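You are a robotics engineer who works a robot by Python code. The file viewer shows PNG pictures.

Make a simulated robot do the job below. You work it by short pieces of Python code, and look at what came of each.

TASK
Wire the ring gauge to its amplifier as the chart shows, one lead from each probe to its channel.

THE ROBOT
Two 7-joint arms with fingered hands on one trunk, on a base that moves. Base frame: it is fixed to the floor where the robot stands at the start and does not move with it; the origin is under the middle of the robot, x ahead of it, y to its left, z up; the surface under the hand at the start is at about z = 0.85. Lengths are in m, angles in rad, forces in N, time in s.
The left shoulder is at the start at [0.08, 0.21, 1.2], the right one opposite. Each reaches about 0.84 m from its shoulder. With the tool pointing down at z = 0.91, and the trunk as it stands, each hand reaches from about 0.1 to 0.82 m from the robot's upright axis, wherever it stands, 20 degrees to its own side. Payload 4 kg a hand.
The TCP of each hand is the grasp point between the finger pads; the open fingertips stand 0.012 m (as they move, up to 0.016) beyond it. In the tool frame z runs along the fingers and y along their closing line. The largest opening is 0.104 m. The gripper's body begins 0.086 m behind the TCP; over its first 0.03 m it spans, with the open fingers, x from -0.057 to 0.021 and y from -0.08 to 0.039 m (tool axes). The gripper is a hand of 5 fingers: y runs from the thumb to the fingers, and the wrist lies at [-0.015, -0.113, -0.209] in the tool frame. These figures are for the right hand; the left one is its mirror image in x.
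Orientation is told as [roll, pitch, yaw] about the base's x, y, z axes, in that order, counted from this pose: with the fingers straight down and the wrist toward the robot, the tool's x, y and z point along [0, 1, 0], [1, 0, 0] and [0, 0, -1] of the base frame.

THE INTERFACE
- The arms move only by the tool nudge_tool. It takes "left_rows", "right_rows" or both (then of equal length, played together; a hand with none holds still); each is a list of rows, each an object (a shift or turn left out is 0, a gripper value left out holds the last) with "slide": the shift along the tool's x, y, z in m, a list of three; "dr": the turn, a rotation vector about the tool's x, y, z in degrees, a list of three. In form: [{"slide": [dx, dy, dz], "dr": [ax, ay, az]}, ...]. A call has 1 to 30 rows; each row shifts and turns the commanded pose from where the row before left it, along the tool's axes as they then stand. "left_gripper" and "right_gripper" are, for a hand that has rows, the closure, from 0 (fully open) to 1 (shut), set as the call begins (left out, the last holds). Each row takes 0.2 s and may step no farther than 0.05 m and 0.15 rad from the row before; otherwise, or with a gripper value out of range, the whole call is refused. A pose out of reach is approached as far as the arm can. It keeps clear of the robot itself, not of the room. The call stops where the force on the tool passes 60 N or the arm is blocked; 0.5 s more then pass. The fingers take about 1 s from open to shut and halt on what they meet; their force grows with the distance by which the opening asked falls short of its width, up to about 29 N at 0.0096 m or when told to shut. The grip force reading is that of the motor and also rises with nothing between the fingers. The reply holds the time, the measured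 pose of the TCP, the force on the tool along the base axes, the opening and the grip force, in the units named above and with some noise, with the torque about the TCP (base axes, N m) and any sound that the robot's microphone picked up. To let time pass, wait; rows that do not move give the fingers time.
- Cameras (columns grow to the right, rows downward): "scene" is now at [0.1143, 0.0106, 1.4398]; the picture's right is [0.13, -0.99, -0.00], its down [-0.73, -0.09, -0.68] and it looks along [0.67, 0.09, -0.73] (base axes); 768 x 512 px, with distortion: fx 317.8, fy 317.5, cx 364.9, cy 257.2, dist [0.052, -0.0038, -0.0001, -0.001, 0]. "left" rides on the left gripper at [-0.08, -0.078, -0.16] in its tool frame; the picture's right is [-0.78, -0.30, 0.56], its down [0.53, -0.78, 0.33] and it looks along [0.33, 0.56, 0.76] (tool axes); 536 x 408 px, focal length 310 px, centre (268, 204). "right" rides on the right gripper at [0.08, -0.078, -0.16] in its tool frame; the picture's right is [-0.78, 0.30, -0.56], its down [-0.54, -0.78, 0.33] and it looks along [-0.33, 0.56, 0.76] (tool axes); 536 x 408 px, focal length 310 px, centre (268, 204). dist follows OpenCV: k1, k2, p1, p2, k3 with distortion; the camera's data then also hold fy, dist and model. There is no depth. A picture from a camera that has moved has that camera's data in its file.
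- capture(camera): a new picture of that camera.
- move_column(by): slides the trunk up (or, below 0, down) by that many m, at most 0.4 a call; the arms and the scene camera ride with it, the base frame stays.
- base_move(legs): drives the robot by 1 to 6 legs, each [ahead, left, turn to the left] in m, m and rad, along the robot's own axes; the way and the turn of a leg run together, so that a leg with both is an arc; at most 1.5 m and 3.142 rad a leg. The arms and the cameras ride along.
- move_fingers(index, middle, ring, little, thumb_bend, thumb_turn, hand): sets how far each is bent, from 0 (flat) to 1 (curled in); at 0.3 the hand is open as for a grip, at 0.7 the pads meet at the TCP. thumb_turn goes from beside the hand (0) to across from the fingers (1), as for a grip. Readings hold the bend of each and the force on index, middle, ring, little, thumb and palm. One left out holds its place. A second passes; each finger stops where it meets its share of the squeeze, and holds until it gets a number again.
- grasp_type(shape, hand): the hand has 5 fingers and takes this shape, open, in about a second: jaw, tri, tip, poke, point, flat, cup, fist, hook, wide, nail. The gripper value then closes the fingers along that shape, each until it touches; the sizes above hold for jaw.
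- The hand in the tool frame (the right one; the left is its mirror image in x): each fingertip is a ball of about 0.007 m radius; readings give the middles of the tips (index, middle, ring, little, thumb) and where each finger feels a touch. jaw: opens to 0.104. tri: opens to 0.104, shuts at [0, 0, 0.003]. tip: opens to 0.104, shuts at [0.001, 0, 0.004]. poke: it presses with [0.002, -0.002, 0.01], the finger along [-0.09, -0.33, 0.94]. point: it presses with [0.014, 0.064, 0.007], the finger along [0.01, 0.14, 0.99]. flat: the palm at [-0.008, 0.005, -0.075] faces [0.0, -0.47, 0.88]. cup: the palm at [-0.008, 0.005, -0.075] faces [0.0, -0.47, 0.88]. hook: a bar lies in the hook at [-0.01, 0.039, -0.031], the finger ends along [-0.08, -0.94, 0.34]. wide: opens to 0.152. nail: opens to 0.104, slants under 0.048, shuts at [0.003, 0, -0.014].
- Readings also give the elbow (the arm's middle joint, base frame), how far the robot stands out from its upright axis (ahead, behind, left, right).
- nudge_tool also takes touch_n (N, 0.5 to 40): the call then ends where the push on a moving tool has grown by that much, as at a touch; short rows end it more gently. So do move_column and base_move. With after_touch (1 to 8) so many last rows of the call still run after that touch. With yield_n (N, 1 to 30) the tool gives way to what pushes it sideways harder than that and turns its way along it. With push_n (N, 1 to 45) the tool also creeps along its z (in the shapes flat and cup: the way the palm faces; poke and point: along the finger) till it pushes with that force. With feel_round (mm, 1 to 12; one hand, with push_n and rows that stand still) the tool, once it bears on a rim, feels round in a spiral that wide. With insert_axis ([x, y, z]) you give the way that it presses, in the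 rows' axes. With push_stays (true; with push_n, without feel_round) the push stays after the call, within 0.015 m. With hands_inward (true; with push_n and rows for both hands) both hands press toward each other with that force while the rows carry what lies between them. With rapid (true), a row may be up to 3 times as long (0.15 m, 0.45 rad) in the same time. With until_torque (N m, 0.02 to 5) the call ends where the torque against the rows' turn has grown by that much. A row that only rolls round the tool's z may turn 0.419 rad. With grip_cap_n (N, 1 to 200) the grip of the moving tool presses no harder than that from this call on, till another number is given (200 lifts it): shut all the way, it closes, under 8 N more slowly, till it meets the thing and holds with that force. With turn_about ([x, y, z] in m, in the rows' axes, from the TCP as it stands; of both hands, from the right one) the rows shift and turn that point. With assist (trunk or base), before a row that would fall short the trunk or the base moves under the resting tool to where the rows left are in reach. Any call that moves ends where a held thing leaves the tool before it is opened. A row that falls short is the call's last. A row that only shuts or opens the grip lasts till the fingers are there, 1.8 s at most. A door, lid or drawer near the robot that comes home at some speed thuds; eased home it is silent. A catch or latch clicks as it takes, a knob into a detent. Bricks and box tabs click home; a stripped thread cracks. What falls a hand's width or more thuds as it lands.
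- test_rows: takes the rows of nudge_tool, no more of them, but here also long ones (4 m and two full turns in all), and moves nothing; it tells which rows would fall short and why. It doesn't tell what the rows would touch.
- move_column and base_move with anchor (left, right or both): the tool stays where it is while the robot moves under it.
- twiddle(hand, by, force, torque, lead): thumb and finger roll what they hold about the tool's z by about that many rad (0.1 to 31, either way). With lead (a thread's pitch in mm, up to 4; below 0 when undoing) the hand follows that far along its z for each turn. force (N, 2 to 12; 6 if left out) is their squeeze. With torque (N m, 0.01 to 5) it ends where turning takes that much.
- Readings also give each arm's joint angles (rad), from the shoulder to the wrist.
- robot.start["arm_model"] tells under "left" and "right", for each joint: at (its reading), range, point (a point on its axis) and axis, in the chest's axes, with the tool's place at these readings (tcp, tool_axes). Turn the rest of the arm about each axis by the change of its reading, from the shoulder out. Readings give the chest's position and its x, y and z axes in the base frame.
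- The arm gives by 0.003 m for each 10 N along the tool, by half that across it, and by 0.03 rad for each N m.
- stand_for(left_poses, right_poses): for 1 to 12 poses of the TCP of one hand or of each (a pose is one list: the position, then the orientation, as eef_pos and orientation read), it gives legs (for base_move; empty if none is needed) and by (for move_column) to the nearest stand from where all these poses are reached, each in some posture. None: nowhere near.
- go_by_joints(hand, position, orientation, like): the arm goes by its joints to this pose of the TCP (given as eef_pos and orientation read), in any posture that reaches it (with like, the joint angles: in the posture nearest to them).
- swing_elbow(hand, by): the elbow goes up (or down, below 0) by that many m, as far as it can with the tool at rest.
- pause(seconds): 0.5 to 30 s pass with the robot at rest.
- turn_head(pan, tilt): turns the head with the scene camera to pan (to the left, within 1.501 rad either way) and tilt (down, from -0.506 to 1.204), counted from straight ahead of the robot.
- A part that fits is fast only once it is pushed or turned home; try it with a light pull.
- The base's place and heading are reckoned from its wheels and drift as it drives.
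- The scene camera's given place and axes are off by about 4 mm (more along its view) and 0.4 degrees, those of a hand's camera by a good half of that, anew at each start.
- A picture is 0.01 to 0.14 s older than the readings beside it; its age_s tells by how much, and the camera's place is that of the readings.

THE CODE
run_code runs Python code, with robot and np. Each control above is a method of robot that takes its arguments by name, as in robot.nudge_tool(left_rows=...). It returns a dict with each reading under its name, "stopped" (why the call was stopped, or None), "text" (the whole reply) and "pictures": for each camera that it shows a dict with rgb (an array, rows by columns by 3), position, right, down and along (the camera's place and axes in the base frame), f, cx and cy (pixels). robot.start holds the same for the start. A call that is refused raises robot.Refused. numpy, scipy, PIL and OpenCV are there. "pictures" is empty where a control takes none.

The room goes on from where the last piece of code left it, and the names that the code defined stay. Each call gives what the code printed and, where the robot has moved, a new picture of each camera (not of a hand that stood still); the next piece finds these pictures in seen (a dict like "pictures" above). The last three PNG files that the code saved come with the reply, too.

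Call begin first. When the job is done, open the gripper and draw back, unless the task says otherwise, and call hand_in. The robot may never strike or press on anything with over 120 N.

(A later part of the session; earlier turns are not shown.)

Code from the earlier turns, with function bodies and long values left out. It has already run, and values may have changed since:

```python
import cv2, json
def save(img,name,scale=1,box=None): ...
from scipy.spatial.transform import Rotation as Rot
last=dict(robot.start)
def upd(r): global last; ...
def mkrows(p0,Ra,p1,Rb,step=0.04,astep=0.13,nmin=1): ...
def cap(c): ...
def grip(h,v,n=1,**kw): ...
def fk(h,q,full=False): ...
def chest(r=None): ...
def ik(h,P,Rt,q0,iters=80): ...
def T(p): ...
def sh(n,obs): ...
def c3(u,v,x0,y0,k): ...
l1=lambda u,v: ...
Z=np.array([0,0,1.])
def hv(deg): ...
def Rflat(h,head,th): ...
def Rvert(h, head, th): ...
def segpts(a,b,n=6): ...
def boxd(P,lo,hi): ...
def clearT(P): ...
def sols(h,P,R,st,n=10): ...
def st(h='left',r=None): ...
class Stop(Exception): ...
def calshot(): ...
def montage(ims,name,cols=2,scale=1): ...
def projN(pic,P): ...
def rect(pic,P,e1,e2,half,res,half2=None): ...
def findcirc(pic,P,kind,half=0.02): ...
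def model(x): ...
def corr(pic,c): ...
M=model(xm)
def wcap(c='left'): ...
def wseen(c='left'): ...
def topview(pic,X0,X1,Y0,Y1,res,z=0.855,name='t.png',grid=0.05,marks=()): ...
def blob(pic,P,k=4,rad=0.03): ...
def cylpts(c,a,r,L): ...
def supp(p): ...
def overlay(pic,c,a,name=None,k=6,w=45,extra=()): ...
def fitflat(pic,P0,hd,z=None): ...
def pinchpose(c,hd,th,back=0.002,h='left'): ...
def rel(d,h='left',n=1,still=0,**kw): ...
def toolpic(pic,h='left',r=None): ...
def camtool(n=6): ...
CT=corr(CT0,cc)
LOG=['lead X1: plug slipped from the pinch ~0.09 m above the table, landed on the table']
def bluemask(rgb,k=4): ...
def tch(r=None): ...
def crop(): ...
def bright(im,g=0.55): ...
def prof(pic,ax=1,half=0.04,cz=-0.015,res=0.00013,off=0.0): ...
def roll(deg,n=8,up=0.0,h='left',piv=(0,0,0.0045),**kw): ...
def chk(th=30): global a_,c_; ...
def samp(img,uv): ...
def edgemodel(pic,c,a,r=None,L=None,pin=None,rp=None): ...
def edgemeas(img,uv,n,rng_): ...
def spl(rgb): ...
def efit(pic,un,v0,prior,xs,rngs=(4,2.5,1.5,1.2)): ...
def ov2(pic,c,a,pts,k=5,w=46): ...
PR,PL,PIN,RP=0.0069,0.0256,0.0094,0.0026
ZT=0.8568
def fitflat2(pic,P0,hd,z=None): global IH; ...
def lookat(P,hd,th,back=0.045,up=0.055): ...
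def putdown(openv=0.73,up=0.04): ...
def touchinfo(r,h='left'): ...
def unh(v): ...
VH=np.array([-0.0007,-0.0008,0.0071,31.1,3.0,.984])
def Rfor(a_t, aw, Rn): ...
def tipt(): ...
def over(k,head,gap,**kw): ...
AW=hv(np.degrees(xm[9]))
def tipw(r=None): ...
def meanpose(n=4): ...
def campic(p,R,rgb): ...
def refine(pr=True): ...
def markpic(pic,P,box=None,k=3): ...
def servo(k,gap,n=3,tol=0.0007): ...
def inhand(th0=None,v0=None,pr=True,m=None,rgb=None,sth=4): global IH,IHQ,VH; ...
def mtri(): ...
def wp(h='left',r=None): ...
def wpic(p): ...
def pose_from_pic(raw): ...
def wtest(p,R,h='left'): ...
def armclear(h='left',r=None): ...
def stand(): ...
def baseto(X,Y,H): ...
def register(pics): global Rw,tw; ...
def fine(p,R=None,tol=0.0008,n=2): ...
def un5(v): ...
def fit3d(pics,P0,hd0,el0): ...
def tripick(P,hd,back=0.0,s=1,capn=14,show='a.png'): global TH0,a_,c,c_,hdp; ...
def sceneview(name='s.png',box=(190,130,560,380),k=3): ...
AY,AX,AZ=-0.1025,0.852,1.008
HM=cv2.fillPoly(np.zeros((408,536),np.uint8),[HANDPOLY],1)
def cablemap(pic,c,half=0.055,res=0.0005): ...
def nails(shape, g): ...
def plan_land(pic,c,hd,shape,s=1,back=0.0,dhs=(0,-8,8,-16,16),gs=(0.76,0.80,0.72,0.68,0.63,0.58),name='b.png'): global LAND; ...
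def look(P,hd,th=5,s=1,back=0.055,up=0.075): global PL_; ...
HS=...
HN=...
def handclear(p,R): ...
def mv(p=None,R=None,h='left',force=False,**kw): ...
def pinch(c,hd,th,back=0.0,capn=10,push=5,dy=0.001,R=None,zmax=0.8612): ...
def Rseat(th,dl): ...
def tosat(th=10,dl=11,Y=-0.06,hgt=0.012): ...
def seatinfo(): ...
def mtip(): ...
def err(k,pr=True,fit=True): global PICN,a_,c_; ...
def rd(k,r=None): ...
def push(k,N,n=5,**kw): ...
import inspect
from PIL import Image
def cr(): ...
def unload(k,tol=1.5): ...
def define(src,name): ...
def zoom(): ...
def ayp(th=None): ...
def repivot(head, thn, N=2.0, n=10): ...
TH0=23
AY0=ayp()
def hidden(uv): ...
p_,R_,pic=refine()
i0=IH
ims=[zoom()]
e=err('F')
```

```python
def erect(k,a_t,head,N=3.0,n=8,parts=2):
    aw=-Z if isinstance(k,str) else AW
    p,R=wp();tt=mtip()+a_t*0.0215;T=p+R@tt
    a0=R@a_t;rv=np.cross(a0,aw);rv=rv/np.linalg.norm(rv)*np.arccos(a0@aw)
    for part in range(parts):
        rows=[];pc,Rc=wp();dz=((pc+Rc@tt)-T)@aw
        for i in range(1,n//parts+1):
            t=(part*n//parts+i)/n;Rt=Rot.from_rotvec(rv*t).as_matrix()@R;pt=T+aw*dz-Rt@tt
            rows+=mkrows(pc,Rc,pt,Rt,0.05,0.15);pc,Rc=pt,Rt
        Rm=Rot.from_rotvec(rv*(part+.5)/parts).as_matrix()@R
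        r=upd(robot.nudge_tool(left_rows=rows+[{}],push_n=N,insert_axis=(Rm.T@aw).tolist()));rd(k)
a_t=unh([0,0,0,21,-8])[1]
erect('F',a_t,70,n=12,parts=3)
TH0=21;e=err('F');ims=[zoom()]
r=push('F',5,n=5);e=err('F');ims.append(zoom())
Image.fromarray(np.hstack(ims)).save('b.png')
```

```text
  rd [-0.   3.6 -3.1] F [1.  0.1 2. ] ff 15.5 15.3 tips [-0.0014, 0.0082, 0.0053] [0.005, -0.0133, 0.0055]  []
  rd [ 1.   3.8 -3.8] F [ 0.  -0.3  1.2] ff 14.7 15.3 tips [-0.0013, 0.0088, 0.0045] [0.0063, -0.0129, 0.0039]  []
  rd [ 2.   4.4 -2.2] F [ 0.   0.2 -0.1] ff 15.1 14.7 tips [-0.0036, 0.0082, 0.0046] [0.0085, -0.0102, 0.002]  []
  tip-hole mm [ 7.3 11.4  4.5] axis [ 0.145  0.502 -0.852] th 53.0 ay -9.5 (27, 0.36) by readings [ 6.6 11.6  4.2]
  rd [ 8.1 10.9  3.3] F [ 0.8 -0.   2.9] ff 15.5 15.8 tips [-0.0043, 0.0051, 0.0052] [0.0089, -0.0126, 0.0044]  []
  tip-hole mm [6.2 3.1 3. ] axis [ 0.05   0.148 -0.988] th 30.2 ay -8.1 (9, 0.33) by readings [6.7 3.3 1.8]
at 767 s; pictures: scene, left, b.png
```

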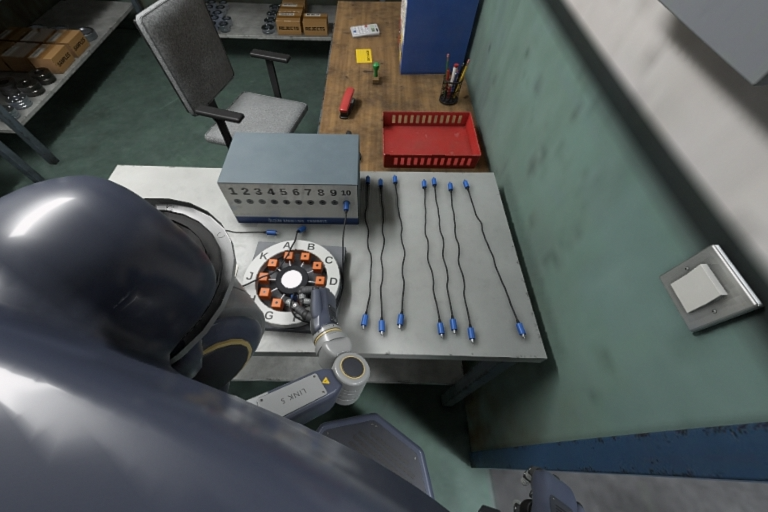

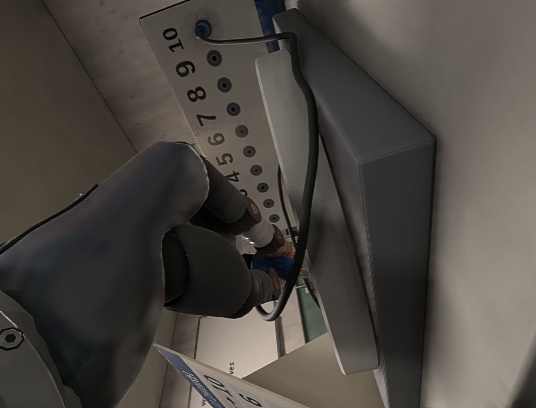

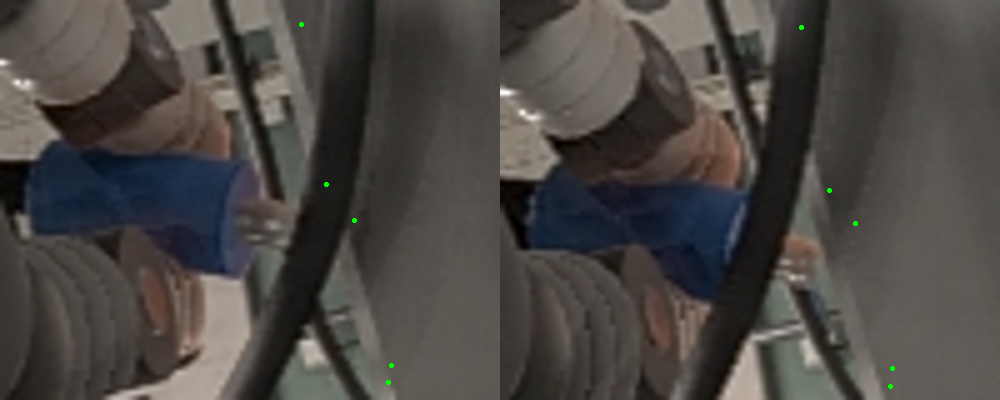

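```python
print(last['left_gripper_force'],last['left_bend'])
r=rel([0,0,.012],n=3,grip_cap_n=6);tch();print(last['left_gripper_force'])
r=rel([0,0,.02],n=3,still=2);tch();print(last['left_gripper_force'])
save(bright(cap('left')['rgb'][200:330,210:360],0.7),'b.png',6)
```

```text
10.8 [0.67, 1.0, 1.0, 1.0, 0.7, 1.0]
  t 768.7 gap 0.0001 ff [8.7, 0.0, 0.0, 0.1, 8.9, 0.1] touch [(0, [-0.0006, 0.0059, 0.0025]), (4, [0.0043, -0.0059, 0.002])] tips [-0.0005, 0.0092, 0.0061] [0.0052, -0.011, 0.0049] F [-0.2  0.1  0.2]
3.0
  t 769.8 gap 0.0001 ff [8.8, 0.0, 0.0, 0.1, 9.0, 0.1] touch [(0, [-0.0002, 0.0066, 0.0023]), (4, [0.0028, -0.0069, 0.0025])] tips [-0.0005, 0.0092, 0.0061] [0.0052, -0.011, 0.0049] F [-0.   0.1 -0.2]
3.0
at 770 s; pictures: scene, left, b.png
```

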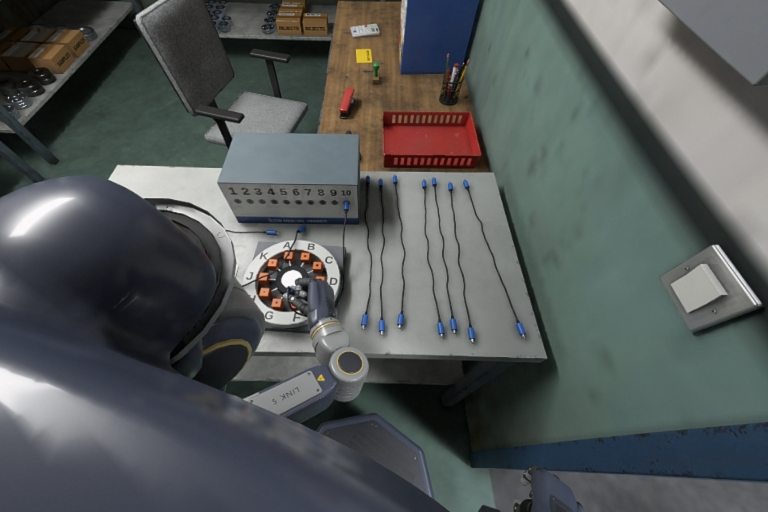

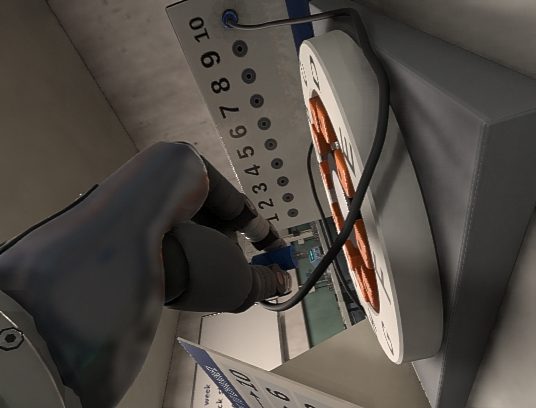

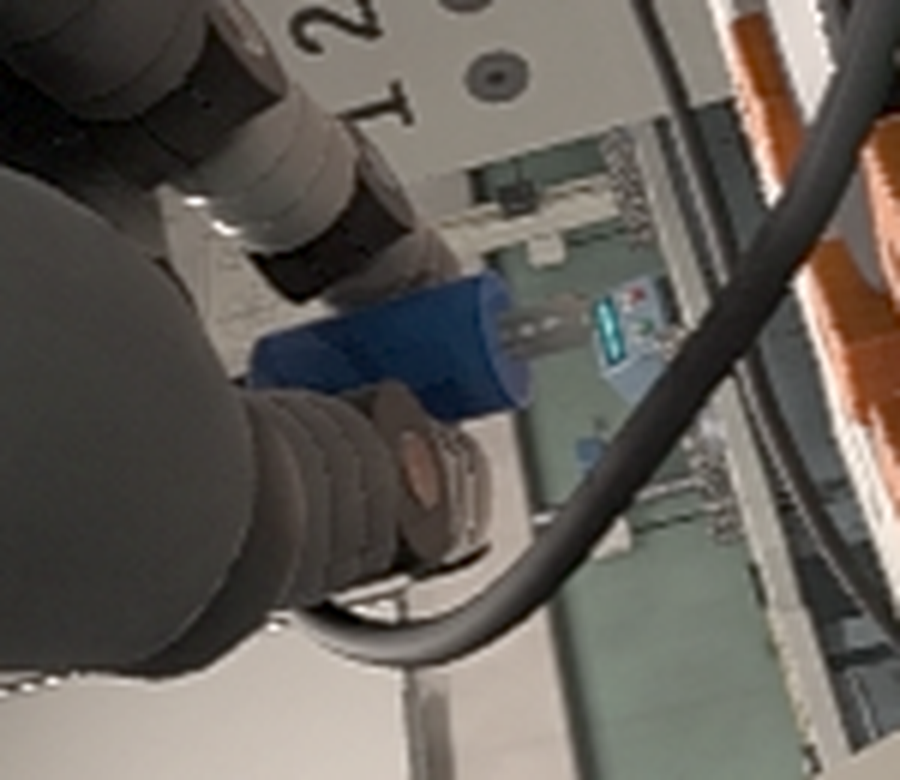

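```python
def mtouch(n=4):
    T=[]
    for i in range(n):
        r=upd(robot.nudge_tool(left_rows=[{}]));t=r['left_touch']
        if isinstance(t[0],(list,tuple,np.ndarray)) and isinstance(t[4],(list,tuple,np.ndarray)): T.append([t[0],t[4]])
    return np.mean(T,0)
src=inspect.getsource(inhand).replace("dv/0.0004","dv/SDV").replace("(v[5]-1.01)/0.015]","(v[5]-1.0)/0.003]")
define(src,'inhand')
r=grip('left',1.0,n=2,grip_cap_n=4.5)
T=mtouch(6);print(T,last['left_fingertips'][0],last['left_fingertips'][4]);tch()
MT=T.mean(0)
p,R=wp();Rn=Rvert('left',70,44);P=p+R@MT
mv(P+[0,0.008,0.005]-Rn@MT,Rn,step=0.01,astep=0.08,q=True)
TH0=14;AY0=-11;SAY=3
VH[:3]=MT+[0.0,0,0]
c_,a_=inhand(TH0,VH,m=MT);save(IH,'b.png');print((tipw()-M['F'])*1000)
```

```text
[[ 0.0001  0.0061  0.0019]
 [ 0.0032 -0.007   0.0019]] [-0.0005, 0.0092, 0.0061] [0.0052, -0.011, 0.0049]
  t 772.1 gap 0.0001 ff [8.8, 0.0, 0.0, 0.1, 9.1, 0.0] touch [(0, [0.0001, 0.0062, 0.0024]), (4, [0.003, -0.0073, 0.0014])] tips [-0.0005, 0.0092, 0.0061] [0.0052, -0.011, 0.0049] F [ 0.  -0.3 -0.3]
inhand c [ 0.0019 -0.0009  0.0023] th 15.8 ay -9.6 k 1.000 ahead -0.0000 lat [ 0.0002 -0.0004  0.0003] (40, 0.13) tip [-0.0192 -0.0046  0.0082]
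[-4.5244 -0.5569 36.6037]
at 775 s; pictures: scene, left, b.png
```

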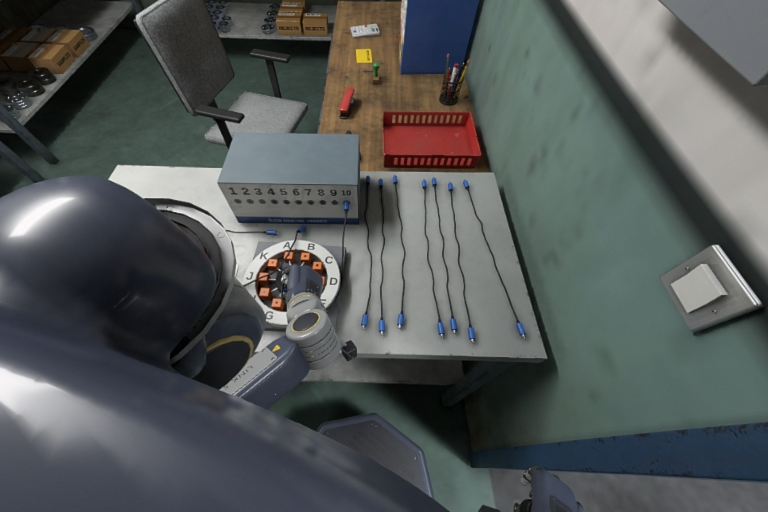

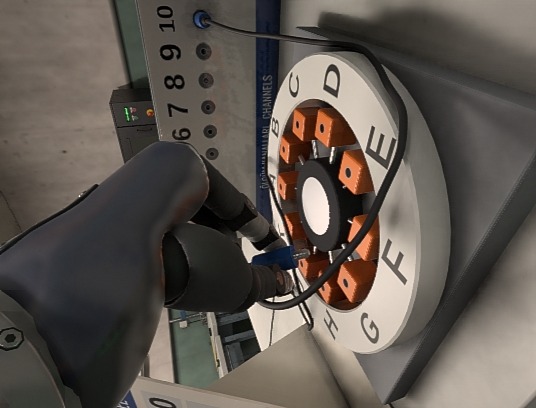

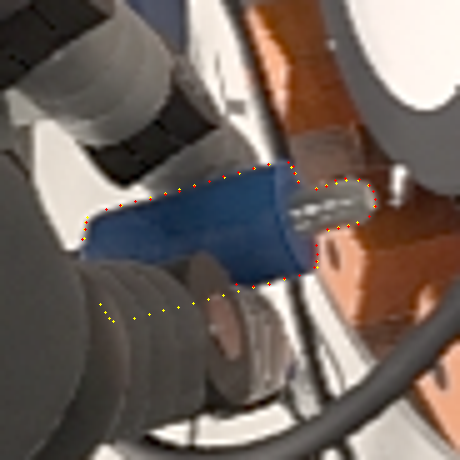

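```python
define(inspect.getsource(err).replace("m=mtip()","m=MT"),'err')
TH0=16;AY0=-9.6;SAY=1.5
def tilted(k,head,tilt,gap):
    Rv=Rfor(a_,-Z,Rvert('left',head,VH[3]));ax=np.cross(Z,hv(head))
    R=Rot.from_rotvec(ax*np.radians(tilt)).as_matrix()@Rv
    return M[k]+Z*gap-R@tipt(),R
p,R=tilted('F',70,24,0.008);print(R[:,2],R@a_)
mv(p,R,step=0.01,q=True)
e=servo('F',0.004,n=2)
r=rel([0,0,-.009],n=9,touch_n=1.5);rd('F')
e=err('F');ims=[zoom()]
r=push('F',3,n=4);e=err('F');ims.append(zoom())
Image.fromarray(np.hstack(ims)).save('b.png')
```

```text
[ 0.3062  0.7079 -0.6365] [-0.1391 -0.3822 -0.9135]
  tip-hole mm [2.7 1.1 7.1] axis [-0.143 -0.365 -0.92 ] th 16.6 ay -10.1 (32, 0.21) by readings [1.6 2.5 7.7]
  tip-hole mm [-0.2 -0.1  3.6] axis [-0.139 -0.378 -0.916] th 15.9 ay -9.4 (36, 0.24) by readings [-0.3  0.3  5.3]
  rd [-1.8  0.1 -1.7] F [-0.2  0.4  1.1] ff 8.6 8.9 tips [-0.0005, 0.0092, 0.0061] [0.0052, -0.011, 0.0049] stopped in row 8 (left hand): the force on the tool changed  []
  tip-hole mm [-0.5 -1.5 -0.2] axis [-0.198 -0.465 -0.863] th 9.3 ay -10.9 (35, 0.25) by readings [-2.6 -1.2 -0.3]
  rd [-2.2  0.4 -1.7] F [0.5 0.5 1.8] ff 10.5 10.4 tips [-0.0002, 0.0092, 0.0051] [0.0052, -0.011, 0.0049]  []
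  tip-hole mm [-1.2 -1.9 -2. ] axis [-0.198 -0.488 -0.85 ] th 7.8 ay -10.6 (33, 0.23) by readings [-2.6 -0.1 -0.9]
at 780 s; pictures: scene, left, b.png
```

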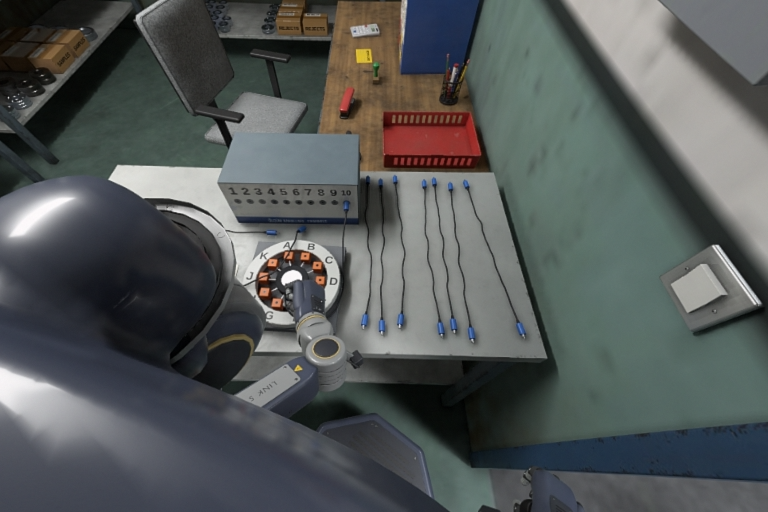

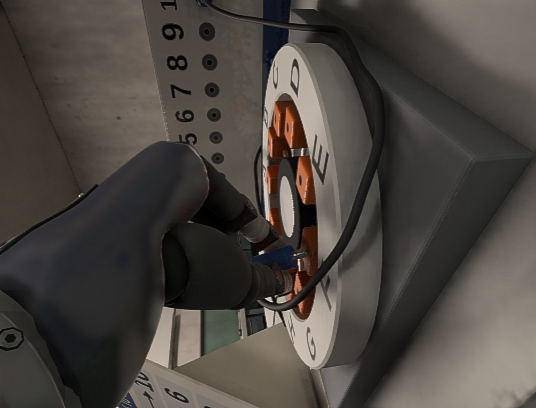

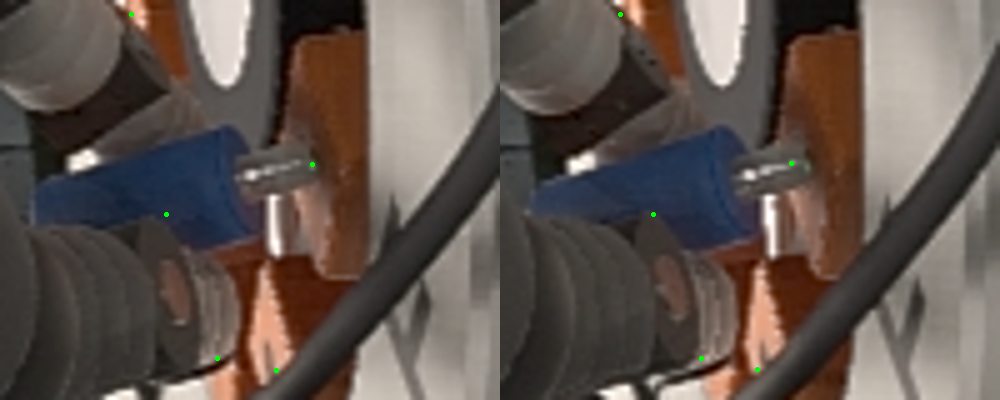

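```python
rel([0,0,.03],n=3)
mv([0.60,0.0,1.0],step=0.025,q=True)
mv([0.66,-0.10,0.99],Rflat('left',-90,0),step=0.025,q=True)
mv([0.70,-0.24,0.93],Rflat('left',-20,8),step=0.025,q=True)
mv([0.71,-0.26,0.885],Rflat('left',-5,8),step=0.025,q=True);tch()
putdown(0.76,0.05)
c,hd=look([0.71,-0.26],-15,th=8)
print(plan_land(PL_,c,hd,'tip'));montage([IH,LAND],'b.png',2)
```

```text
t 790.1 gap 0.0001 ff [10.8, 0.1, 0.0, 0.0, 10.8, 0.1] touch [(0, [-0.0006, 0.0033, 0.0021]), (4, [0.0032, -0.0093, 0.0])] tips [-0.0015, 0.0059, 0.0049] [0.0034, -0.0144, 0.0051] F [-0.7  0.3  0.2]
  pp [ 0.7105 -0.2613  0.8608] F [-0.7 -0.2  1.1] ff [10.9, 0.0, 0.1, 0.0, 11.9, 0.1] touch [(0, [-0.0008, 0.0023, 0.0011]), (4, [0.0034, -0.0104, 0.0012])] stopped in row 8 (left hand): the force on the tool changed by as much as was asked; the c
flat [ 0.6997 -0.2925  0.8568] hd -6.7 (15, 0.26)
land: clear 6.0 mm heading -6.7 closure 0.72
(np.float64(-6.695344572524276), 0.72, np.float64(0.006020797289396148))
at 797 s; pictures: scene, left, b.png
```

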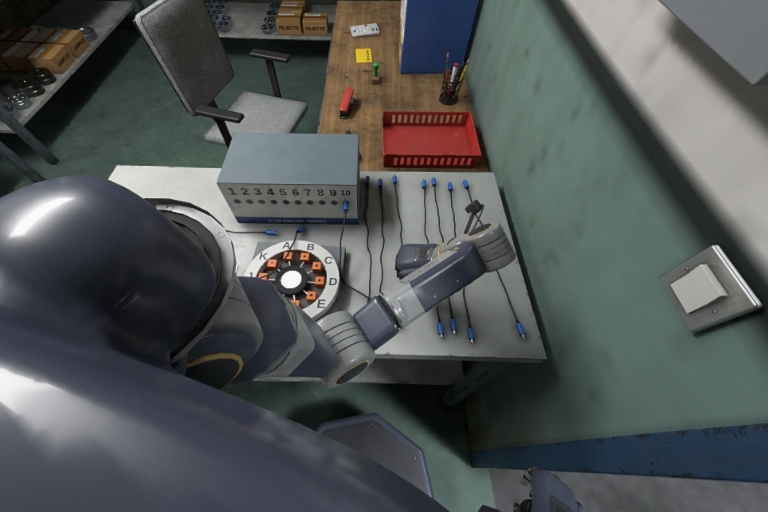

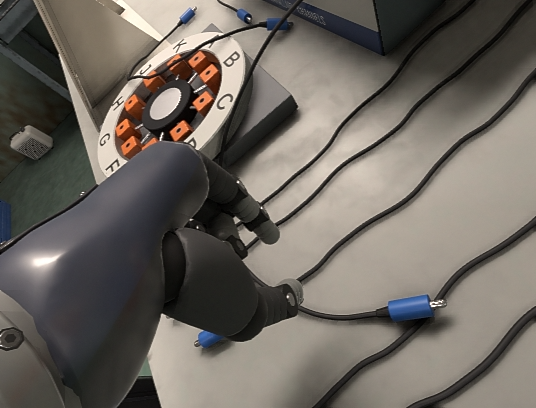

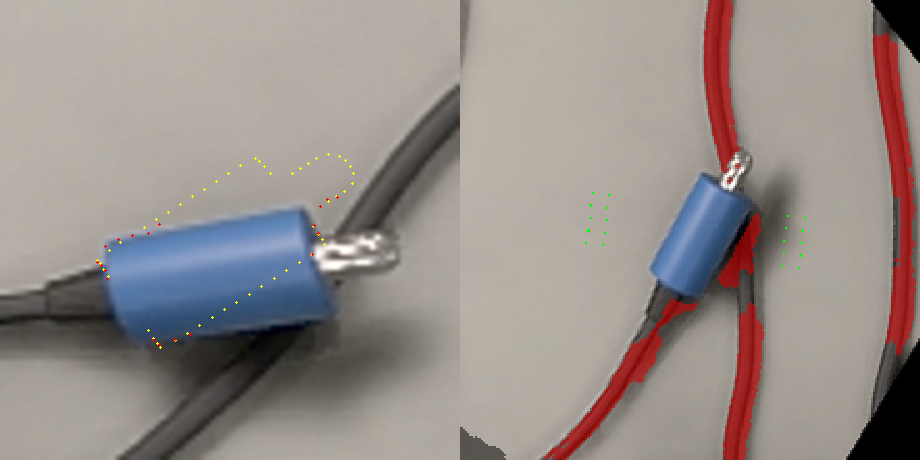

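```python
c,hd=fitflat2(PL_,[0.70,-0.29],-30,z=ZT+0.002);i0=IH
grip('left',0.76,n=1)
pinch(np.r_[c[:2],ZT],hd,8,back=0.002,capn=8)
r=rel([0,0,.014],n=4,still=1);touchinfo(r)
TH0=8;AY0=-0.8;SAY=2
MT=mtouch(3).mean(0);print(MT)
c_,a_=inhand(8,np.r_[MT+[-0.001,0,0.002],8,0,1],m=MT+[0,0,0.0015])
montage([i0,IH],'b.png',2)
```

```text
flat [ 0.6985 -0.2958  0.8588] hd -29.3 (45, 0.22)
  pp [ 0.6988 -0.2972  0.8576] F [-0.8 -0.2  3.7] ff [1.1, 0.0, 0.0, 0.0, 4.2, 0.0] touch [(0, [0.0017, 0.0205, 0.0121]), (4, [0.0066, -0.0227, 0.0103])] 
  off [ 0.0011 -0.0031  0.    ]
  pp [ 0.6974 -0.2971  0.8589] F [-1.3 -1.5  5.8] ff [2.6, 0.0, 0.0, 0.1, 7.9, 0.0] touch [(0, [0.0, 0.0063, 0.0042]), (4, [0.0051, -0.0133, 0.0104])] 
  pp [ 0.6991 -0.2962  0.8705] F [ 0.1 -0.2 -0.2] ff [5.3, 0.0, 0.0, 0.1, 5.4, 0.0] touch [(0, [0.0002, 0.0055, 0.0037]), (4, [0.0004, -0.008, 0.0032])] 
[-0.0002 -0.001   0.0035]
inhand c [ 0.0027 -0.0009  0.0054] th 1.9 ay -2.7 k 1.000 ahead -0.0029 lat [ 0.     -0.0001  0.0004] (35, 0.16) tip [-0.0194 -0.002   0.0061]
at 805 s; pictures: scene, left, b.png
```

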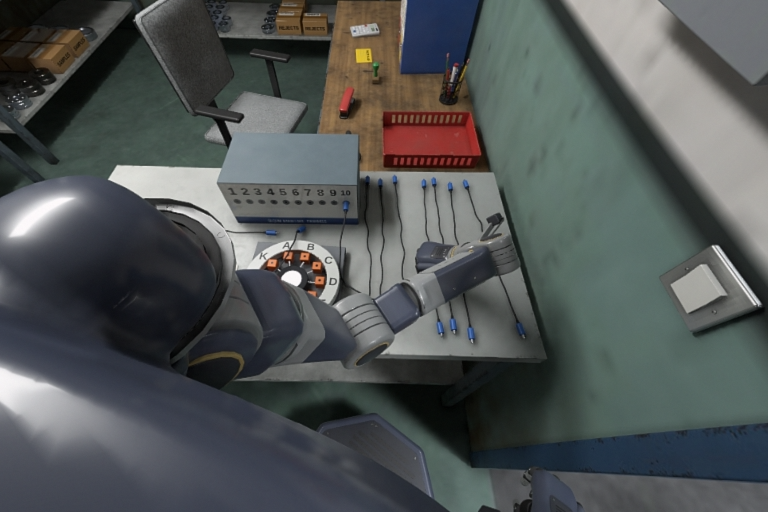

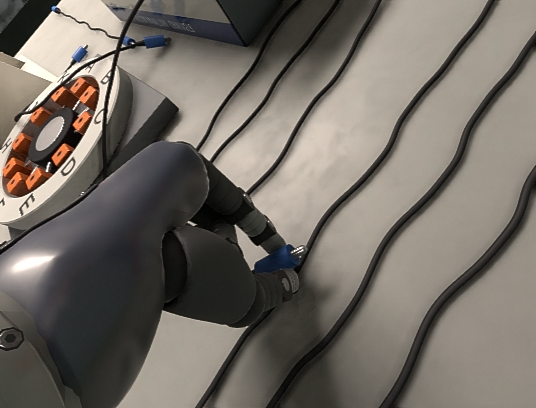

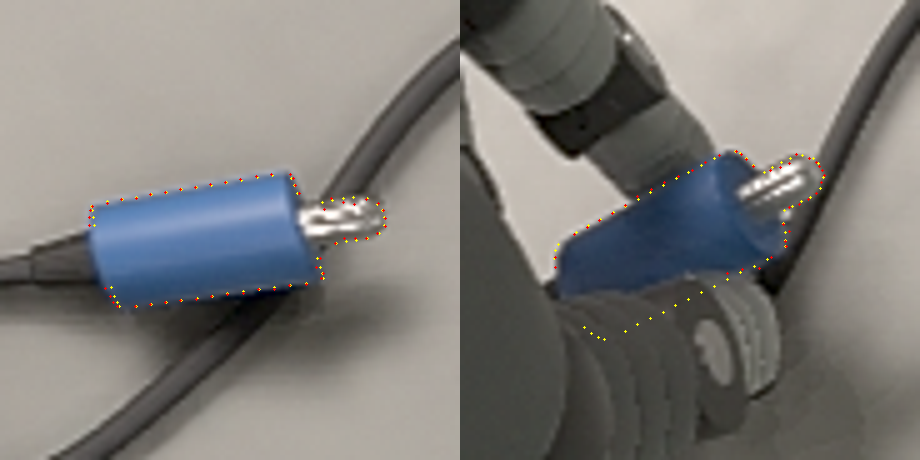

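```python
def tomount(via=True):
    p,R=wp();hd0=np.degrees(np.arctan2(-R[1,0],-R[0,0]))
    if hd0>60: hd0-=360
    mv([p[0],p[1],max(p[2],0.90)],step=0.02,q=True)
    mv([(p[0]+0.77)/2,(p[1]-0.14)/2,0.99],Rflat('left',(hd0-90)/2,8),step=0.025,q=True)
    mv([0.78,-0.11,1.045],Rflat('left',-90,8),step=0.025,q=True);held()
def held():
    f=last['left_finger forces']
    if min(f[0],f[4])<1: tch();raise Stop('plug lost')
def seat(thn=None,Y=-0.06):
    global c_,a_,TH0,MT,AY0,SAY
    ims=[]
    c_,a_=inhand(VH[3],VH,m=c_);th=float(np.clip(VH[3],0,12))
    p,R=tosat(th,11,Y,hgt=0.022);mv(p,R,step=0.025,q=True)
    p,R=tosat(th,11,Y,hgt=0.007);mv(p,R,q=True);fine(p,R);held()
    r=rel([0,0,-.014],n=7,touch_n=1.5)
    ax=(wp()[1].T@-Z).tolist()
    r=grip('left',1.0,n=1,grip_cap_n=4)
    r=upd(robot.nudge_tool(left_rows=[{}]*12,push_n=7,insert_axis=ax));touchinfo(r);held()
    TH0=th;c_,a_=inhand(th,VH,m=mtip());ims.append(IH)
    if thn:
        n=int(np.ceil((thn-th)/11));d=(thn-th)/n
        for i in range(n):
            R=wp()[1];Rm=R@Rot.from_rotvec([0,-np.radians(d/2),0]).as_matrix()
            r=upd(robot.nudge_tool(left_rows=roll(d,4,piv=(0,0,0.003)),push_n=4,insert_axis=(Rm.T@-Z).tolist()));held()
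            TH0=th+d*(i+1);c_,a_=inhand(TH0,VH,m=mtip(),sth=1.5,pr=(i==n-1))
        touchinfo(r);ims.append(IH)
    ax=(wp()[1].T@-Z).tolist()
    r=grip('left',1.0,n=3,grip_cap_n=7,push_n=2,insert_axis=ax);touchinfo(r)
    r=rel([0,0,.022],n=6,still=1);tch();held()
    MT=mtouch(4).mean(0);print('MT',MT)
    c_,a_=inhand(TH0,VH,m=MT);ims.append(IH)
    montage(ims,'b.png',len(ims))
R=Rseat(48,11);print(handclear(np.array([AX+.005,-0.06,AZ+PR])-R@[0,0,.003],R)[:2], sorted(zip(((np.array([AX+.005,-0.06,AZ+PR])-R@[0,0,.003]+HS[:,:3]@R.T)[:,2]-HS[:,3]-AZ).round(3),HN))[:8])
tomount();seat(48)
```

```text
[(0.0005, 'amp', 'lPIP'), (0.0588, 'chart', 'wrist')] [(np.float64(0.001), 'lDIP'), (np.float64(0.001), 'lPIP'), (np.float64(0.004), 'tIP'), (np.float64(0.006), 'rDIP'), (np.float64(0.007), 'rPIP'), (np.float64(0.013), 'mDIP'), (np.float64(0.016), 'iDIP'), (np.float64(0.017), 'lMCP')]
inhand c [ 0.0029 -0.0006  0.006 ] th -4.1 ay -2.8 k 0.999 ahead -0.0002 lat [-0.0001  0.0003  0.0006] (34, 0.14) tip [-0.0192 -0.0017  0.0044]
  pp [ 0.857  -0.0615  1.0166] F [-0.7  0.   6. ] ff [13.5, 0.1, 0.0, 0.0, 5.9, 0.0] touch [(0, [-0.0021, 0.0095, 0.0086]), (4, [0.0005, -0.0077, 0.0027])] 
inhand c [ 0.0026 -0.0016  0.0049] th 2.4 ay -1.5 k 1.000 ahead -0.0026 lat [0.     0.     0.0002] (35, 0.15) tip [-0.0195 -0.0022  0.0058]
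  t 826.1 gap 0.0011 ff [0.8, 0.0, 0.1, 0.0, 0.0, 0.0] touch [(0, [-0.0036, 0.0074, -0.013])] tips [-0.0017, 0.0055, 0.0038] [-0.0001, -0.008, 0.0031] F [-0.4  1.   1. ]
Traceback (most recent call last):
  File "code119", line 35, in <module>
    tomount();seat(48)
              ~~~~^^^^
  File "code119", line 25, in seat
    r=upd(robot.nudge_tool(left_rows=roll(d,4,piv=(0,0,0.003)),push_n=4,insert_axis=(Rm.T@-Z).tolist()));held()
                                                                                                         ~~~~^^
  File "code119", line 9, in held
    if min(f[0],f[4])<1: tch();raise Stop('plug lost')
                               ^^^^^^^^^^^^^^^^^^^^^^^
Stop: plug lost
at 826 s; pictures: scene, left
```

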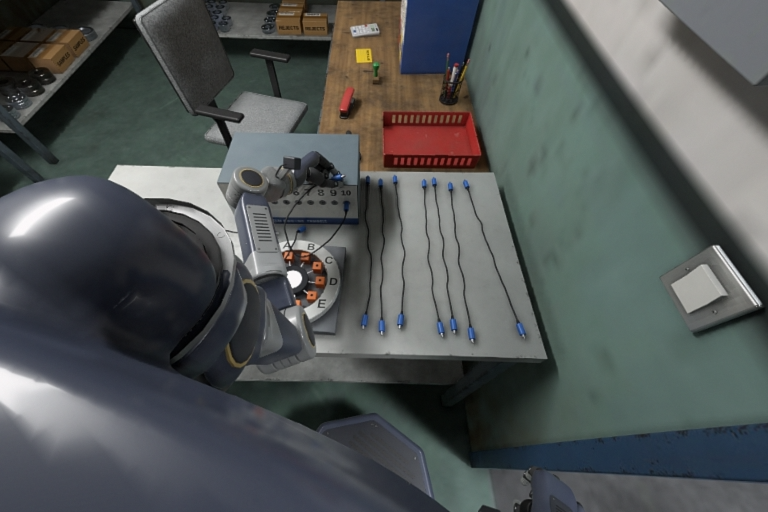

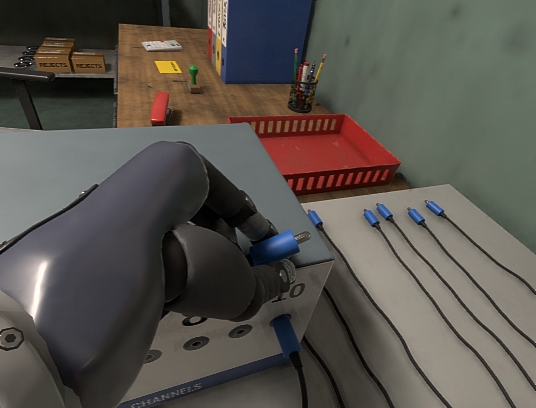

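```python
p,R=wp();print(p+R@[0,0,.0035],np.degrees(np.arcsin(-R[1,2])))
P=p+R@[0,0,.0035]
Rn=Rseat(8,6);ims=[]
rv=Rot.from_matrix(R.T@Rn).as_rotvec()
for t in (0.33,0.66,1.0):
    Rt=R@Rot.from_rotvec(rv*t).as_matrix();Pt=P+np.array([0.003*t,0,0]);Pt[2]=max(P[2],1.016)+0.002
    mv(Pt-Rt@[0,0,.0035],Rt,astep=0.04,q=True,force=True);tch()
    ims.append(cv2.resize(bright(cap('left')['rgb'][190:330,200:350],0.7),(450,420),interpolation=cv2.INTER_CUBIC))
Image.fromarray(np.hstack(ims)).save('b.png')
```

```text
[ 0.8569 -0.0617  1.0153] 47.70175764769008
  t 828.2 gap 0.002 ff [0.4, 0.0, 0.0, 0.0, 0.0, 0.1] touch [(0, [-0.0032, 0.0091, -0.0144])] tips [-0.0023, 0.0052, 0.0032] [-0.0007, -0.0072, 0.0018] F [ 0.4 -1.1 -0.6]
  t 830.2 gap 0.002 ff [0.4, 0.0, 0.0, 0.0, 0.2, 0.0] touch [(0, [-0.0032, 0.0104, -0.0178])] tips [-0.0023, 0.0052, 0.0032] [-0.0007, -0.0072, 0.0018] F [0.3 0.  0.2]
  t 832.9 gap 0.002 ff [0.3, 0.0, 0.0, 0.0, 0.1, 0.1] touch [] tips [-0.0023, 0.0052, 0.0032] [-0.0007, -0.0072, 0.0018] F [0.  0.1 0.6]
at 833 s; pictures: scene, left, b.png
```

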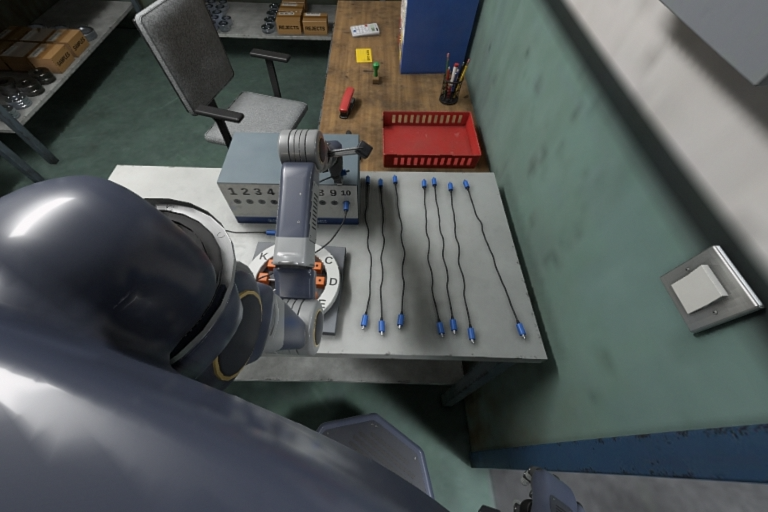

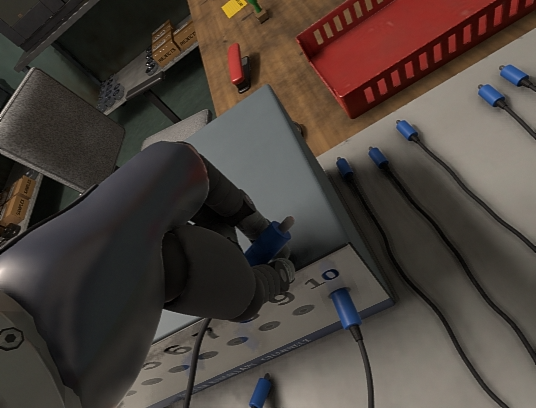

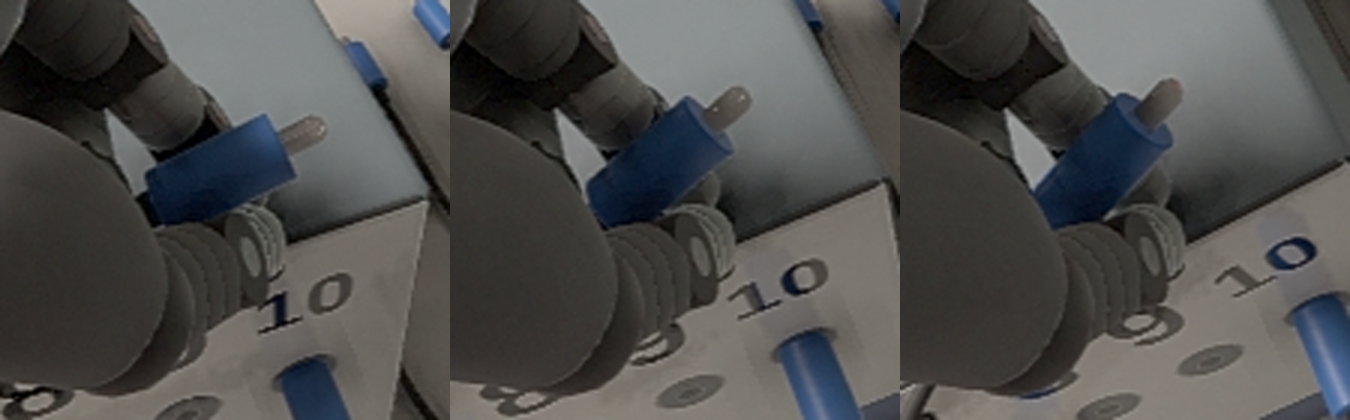

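```python
rel([0,0,.004],n=2);rel([0.008,0,0],n=4,still=1)
p,R=wp();P=p+R@[0,0,.0035];Rn=Rseat(8,0);mv(P-Rn@[0,0,.0035],Rn,astep=0.04,q=True,force=True)
r=rel([0,0,-.008],n=8,touch_n=1.5);touchinfo(r);rel([0,0,.001])
ims=[]
def cz(): return cv2.resize(bright(cap('left')['rgb'][190:330,200:350],0.7),(450,420),interpolation=cv2.INTER_CUBIC)
for g in (0.93,0.89,0.85):
    grip('left',g,n=3);tch();ims.append(cz())
Image.fromarray(np.hstack(ims)).save('b.png')
```

```text
pp [ 0.8677 -0.0621  1.0192] F [ 0.4  0.7 -1.5] ff [0.3, 0.1, 0.0, 0.0, 0.0, 0.0] touch [(0, [-0.0022, 0.0101, -0.0195])] stopped in row 7 (left hand): the force on the tool changed by as much as was asked; the c
  t 839.2 gap 0.0062 ff [0.1, 0.0, 0.0, 0.0, 0.1, 0.1] touch [] tips [-0.0008, 0.0098, 0.0043] [0.0003, -0.0123, 0.0032] F [-0.1 -0.1 -0. ]
  t 840.2 gap 0.0105 ff [0.1, 0.1, 0.0, 0.0, 0.1, 0.1] touch [] tips [-0.0016, 0.0116, 0.0035] [0.0004, -0.0139, 0.0026] F [ 0.  -0.2 -0.2]
  t 841.2 gap 0.0148 ff [0.0, 0.0, 0.0, 0.0, 0.0, 0.1] touch [] tips [-0.001, 0.014, 0.0038] [0.0, -0.0161, 0.0026] F [-0.1 -0.1 -0.1]
at 841 s; pictures: scene, left, b.png
```

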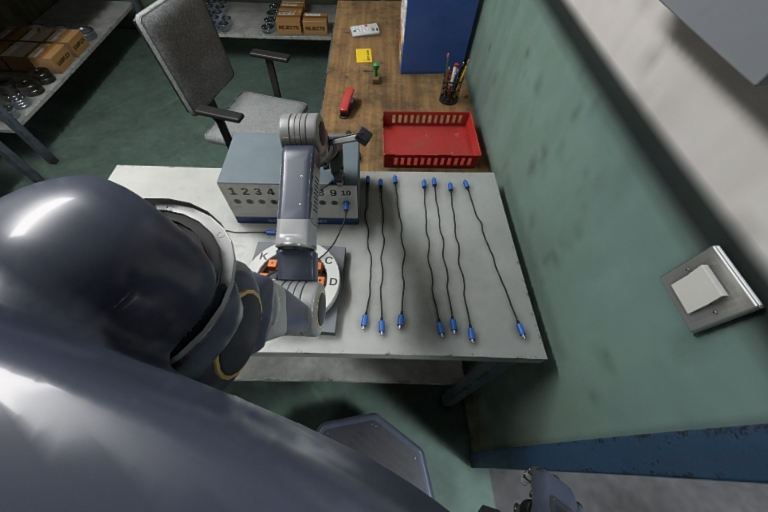

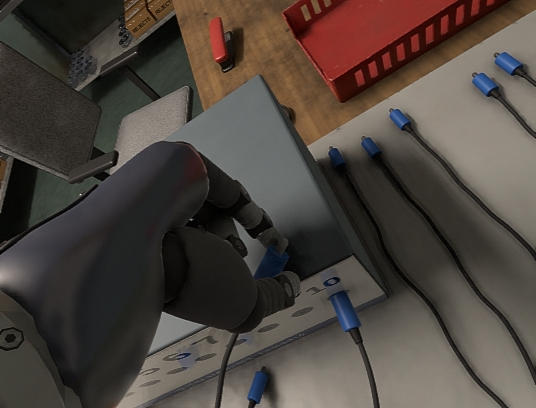

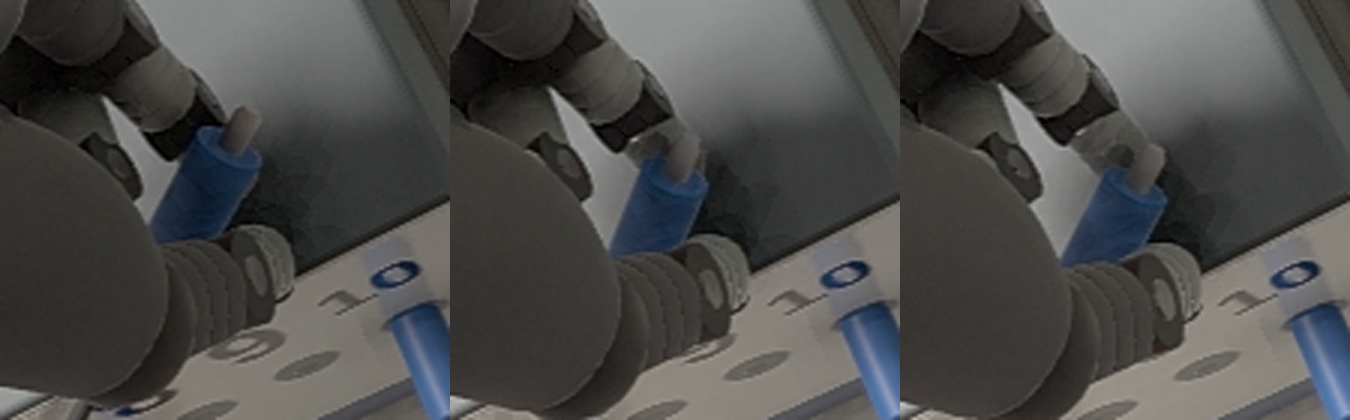

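```python
pic=dict(CT);pic['rgb']=cap('left')['rgb']
best=[]
for th,ay in [(-25,0),(-40,0),(-20,15),(-10,25),(-35,15),(0,30)]:
    a0=unh([0,0,0,th,ay])[1];c0=np.array([-0.0066,-0.001,-0.0085])-a0*0.0128
    v,pts,q=efit(pic,unh,np.r_[c0,th,ay,1],lambda v:[(v[5]-1)/.002],[.001]*3+[2,2,.01]);best.append((q,v,pts));print(q,v)
q,v,pts=max(best,key=lambda b:b[0][0]-b[0][1]*10)
p,R=wp();c,a=unh(v)[:2];print('world centre',p+R@c,'axis',R@a,'tail',p+R@(c-a*.023))
save(ov2(pic,c,a,pts),'b.png')
sceneview('s.png',(280,130,400,260),7)
```

```text
(35, 0.14) [  0.0063  -0.0043   0.0003 -14.7269  23.6439   1.    ]
(31, 0.18) [  0.006   -0.0025   0.002  -29.8442   8.9423   1.    ]
(34, 0.11) [  0.0061  -0.0045  -0.0001 -14.8024  23.6203   1.    ]
(34, 0.11) [  0.0061  -0.0045  -0.0001 -14.8036  23.6236   1.    ]
(34, 0.11) [  0.0061  -0.0045  -0.0001 -14.7996  23.6213   1.    ]
(35, 0.12) [  0.0061  -0.0045  -0.0001 -14.8171  23.6991   1.    ]
world centre [ 0.8631 -0.0533  1.0217] axis [ 0.404  -0.8422  0.357 ] tail [ 0.8538 -0.0339  1.0135]
at 841 s; pictures: b.png, s.png
```

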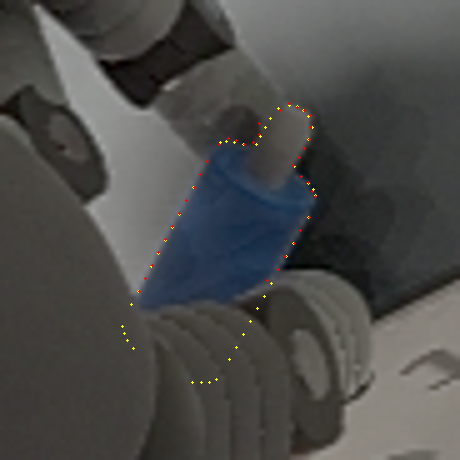

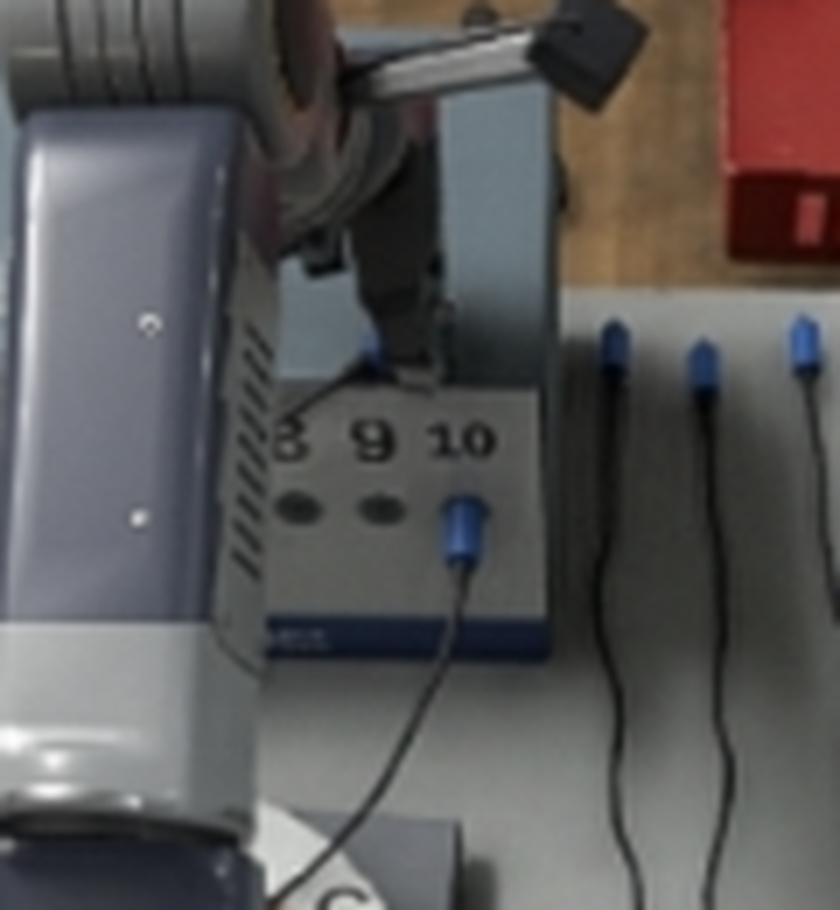

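```python
r=grip('left',1.0,n=4,grip_cap_n=4);tch()
save(cz(),'b.png',2)
```

```text
t 842.9 gap 0.0 ff [0.1, 0.0, 0.1, 0.1, 0.0, 0.1] touch [] tips [-0.0015, 0.0067, 0.0048] [0.0001, -0.0065, 0.0032] F [-0.  -0.  -0.3]
at 843 s; pictures: scene, left, b.png
```

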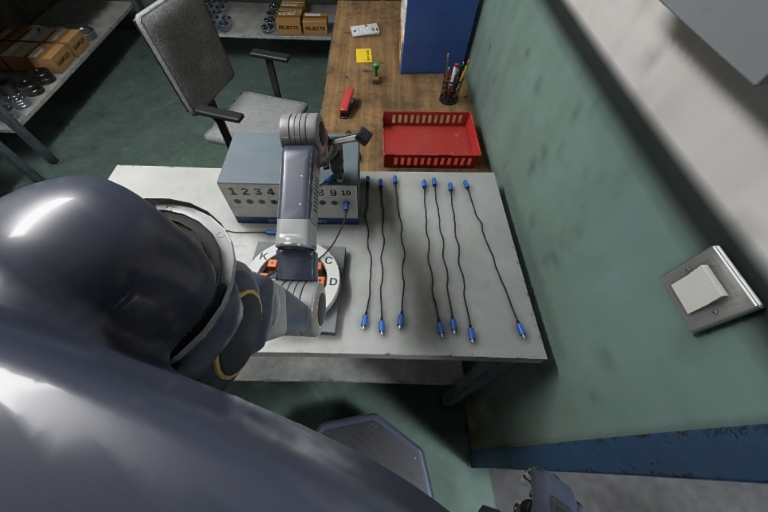

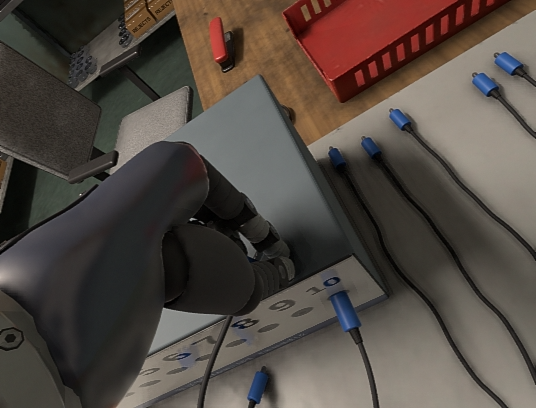

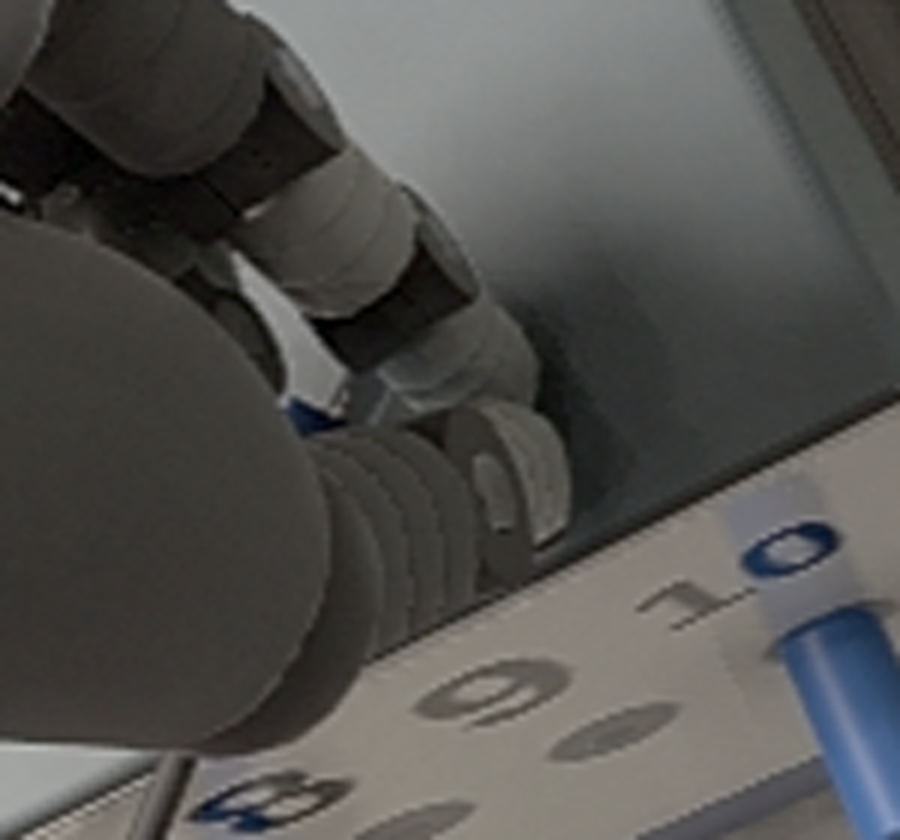

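```python
LOG.append('X2 second plug slipped out of the pinch onto the amp top (1 cm)')
rel([0,-0.006,0.002],n=3);rel([0,0,0.05],n=4)
grip('left',0.76,n=1)
mv([0.85,0.01,1.085],Rflat('left',-75,15),q=True)
p_,R_,PL_=refine()
c,hd=fitflat2(PL_,[0.858,-0.038],-65,z=1.0087+PR)
montage([IH],'b.png',1)
```

```text
refine [] [0. 0. 0. 0. 0. 0.] res None
flat [ 0.869  -0.0372  1.0156] hd -47.7 (49, 0.22)
at 850 s; pictures: scene, left, b.png
```

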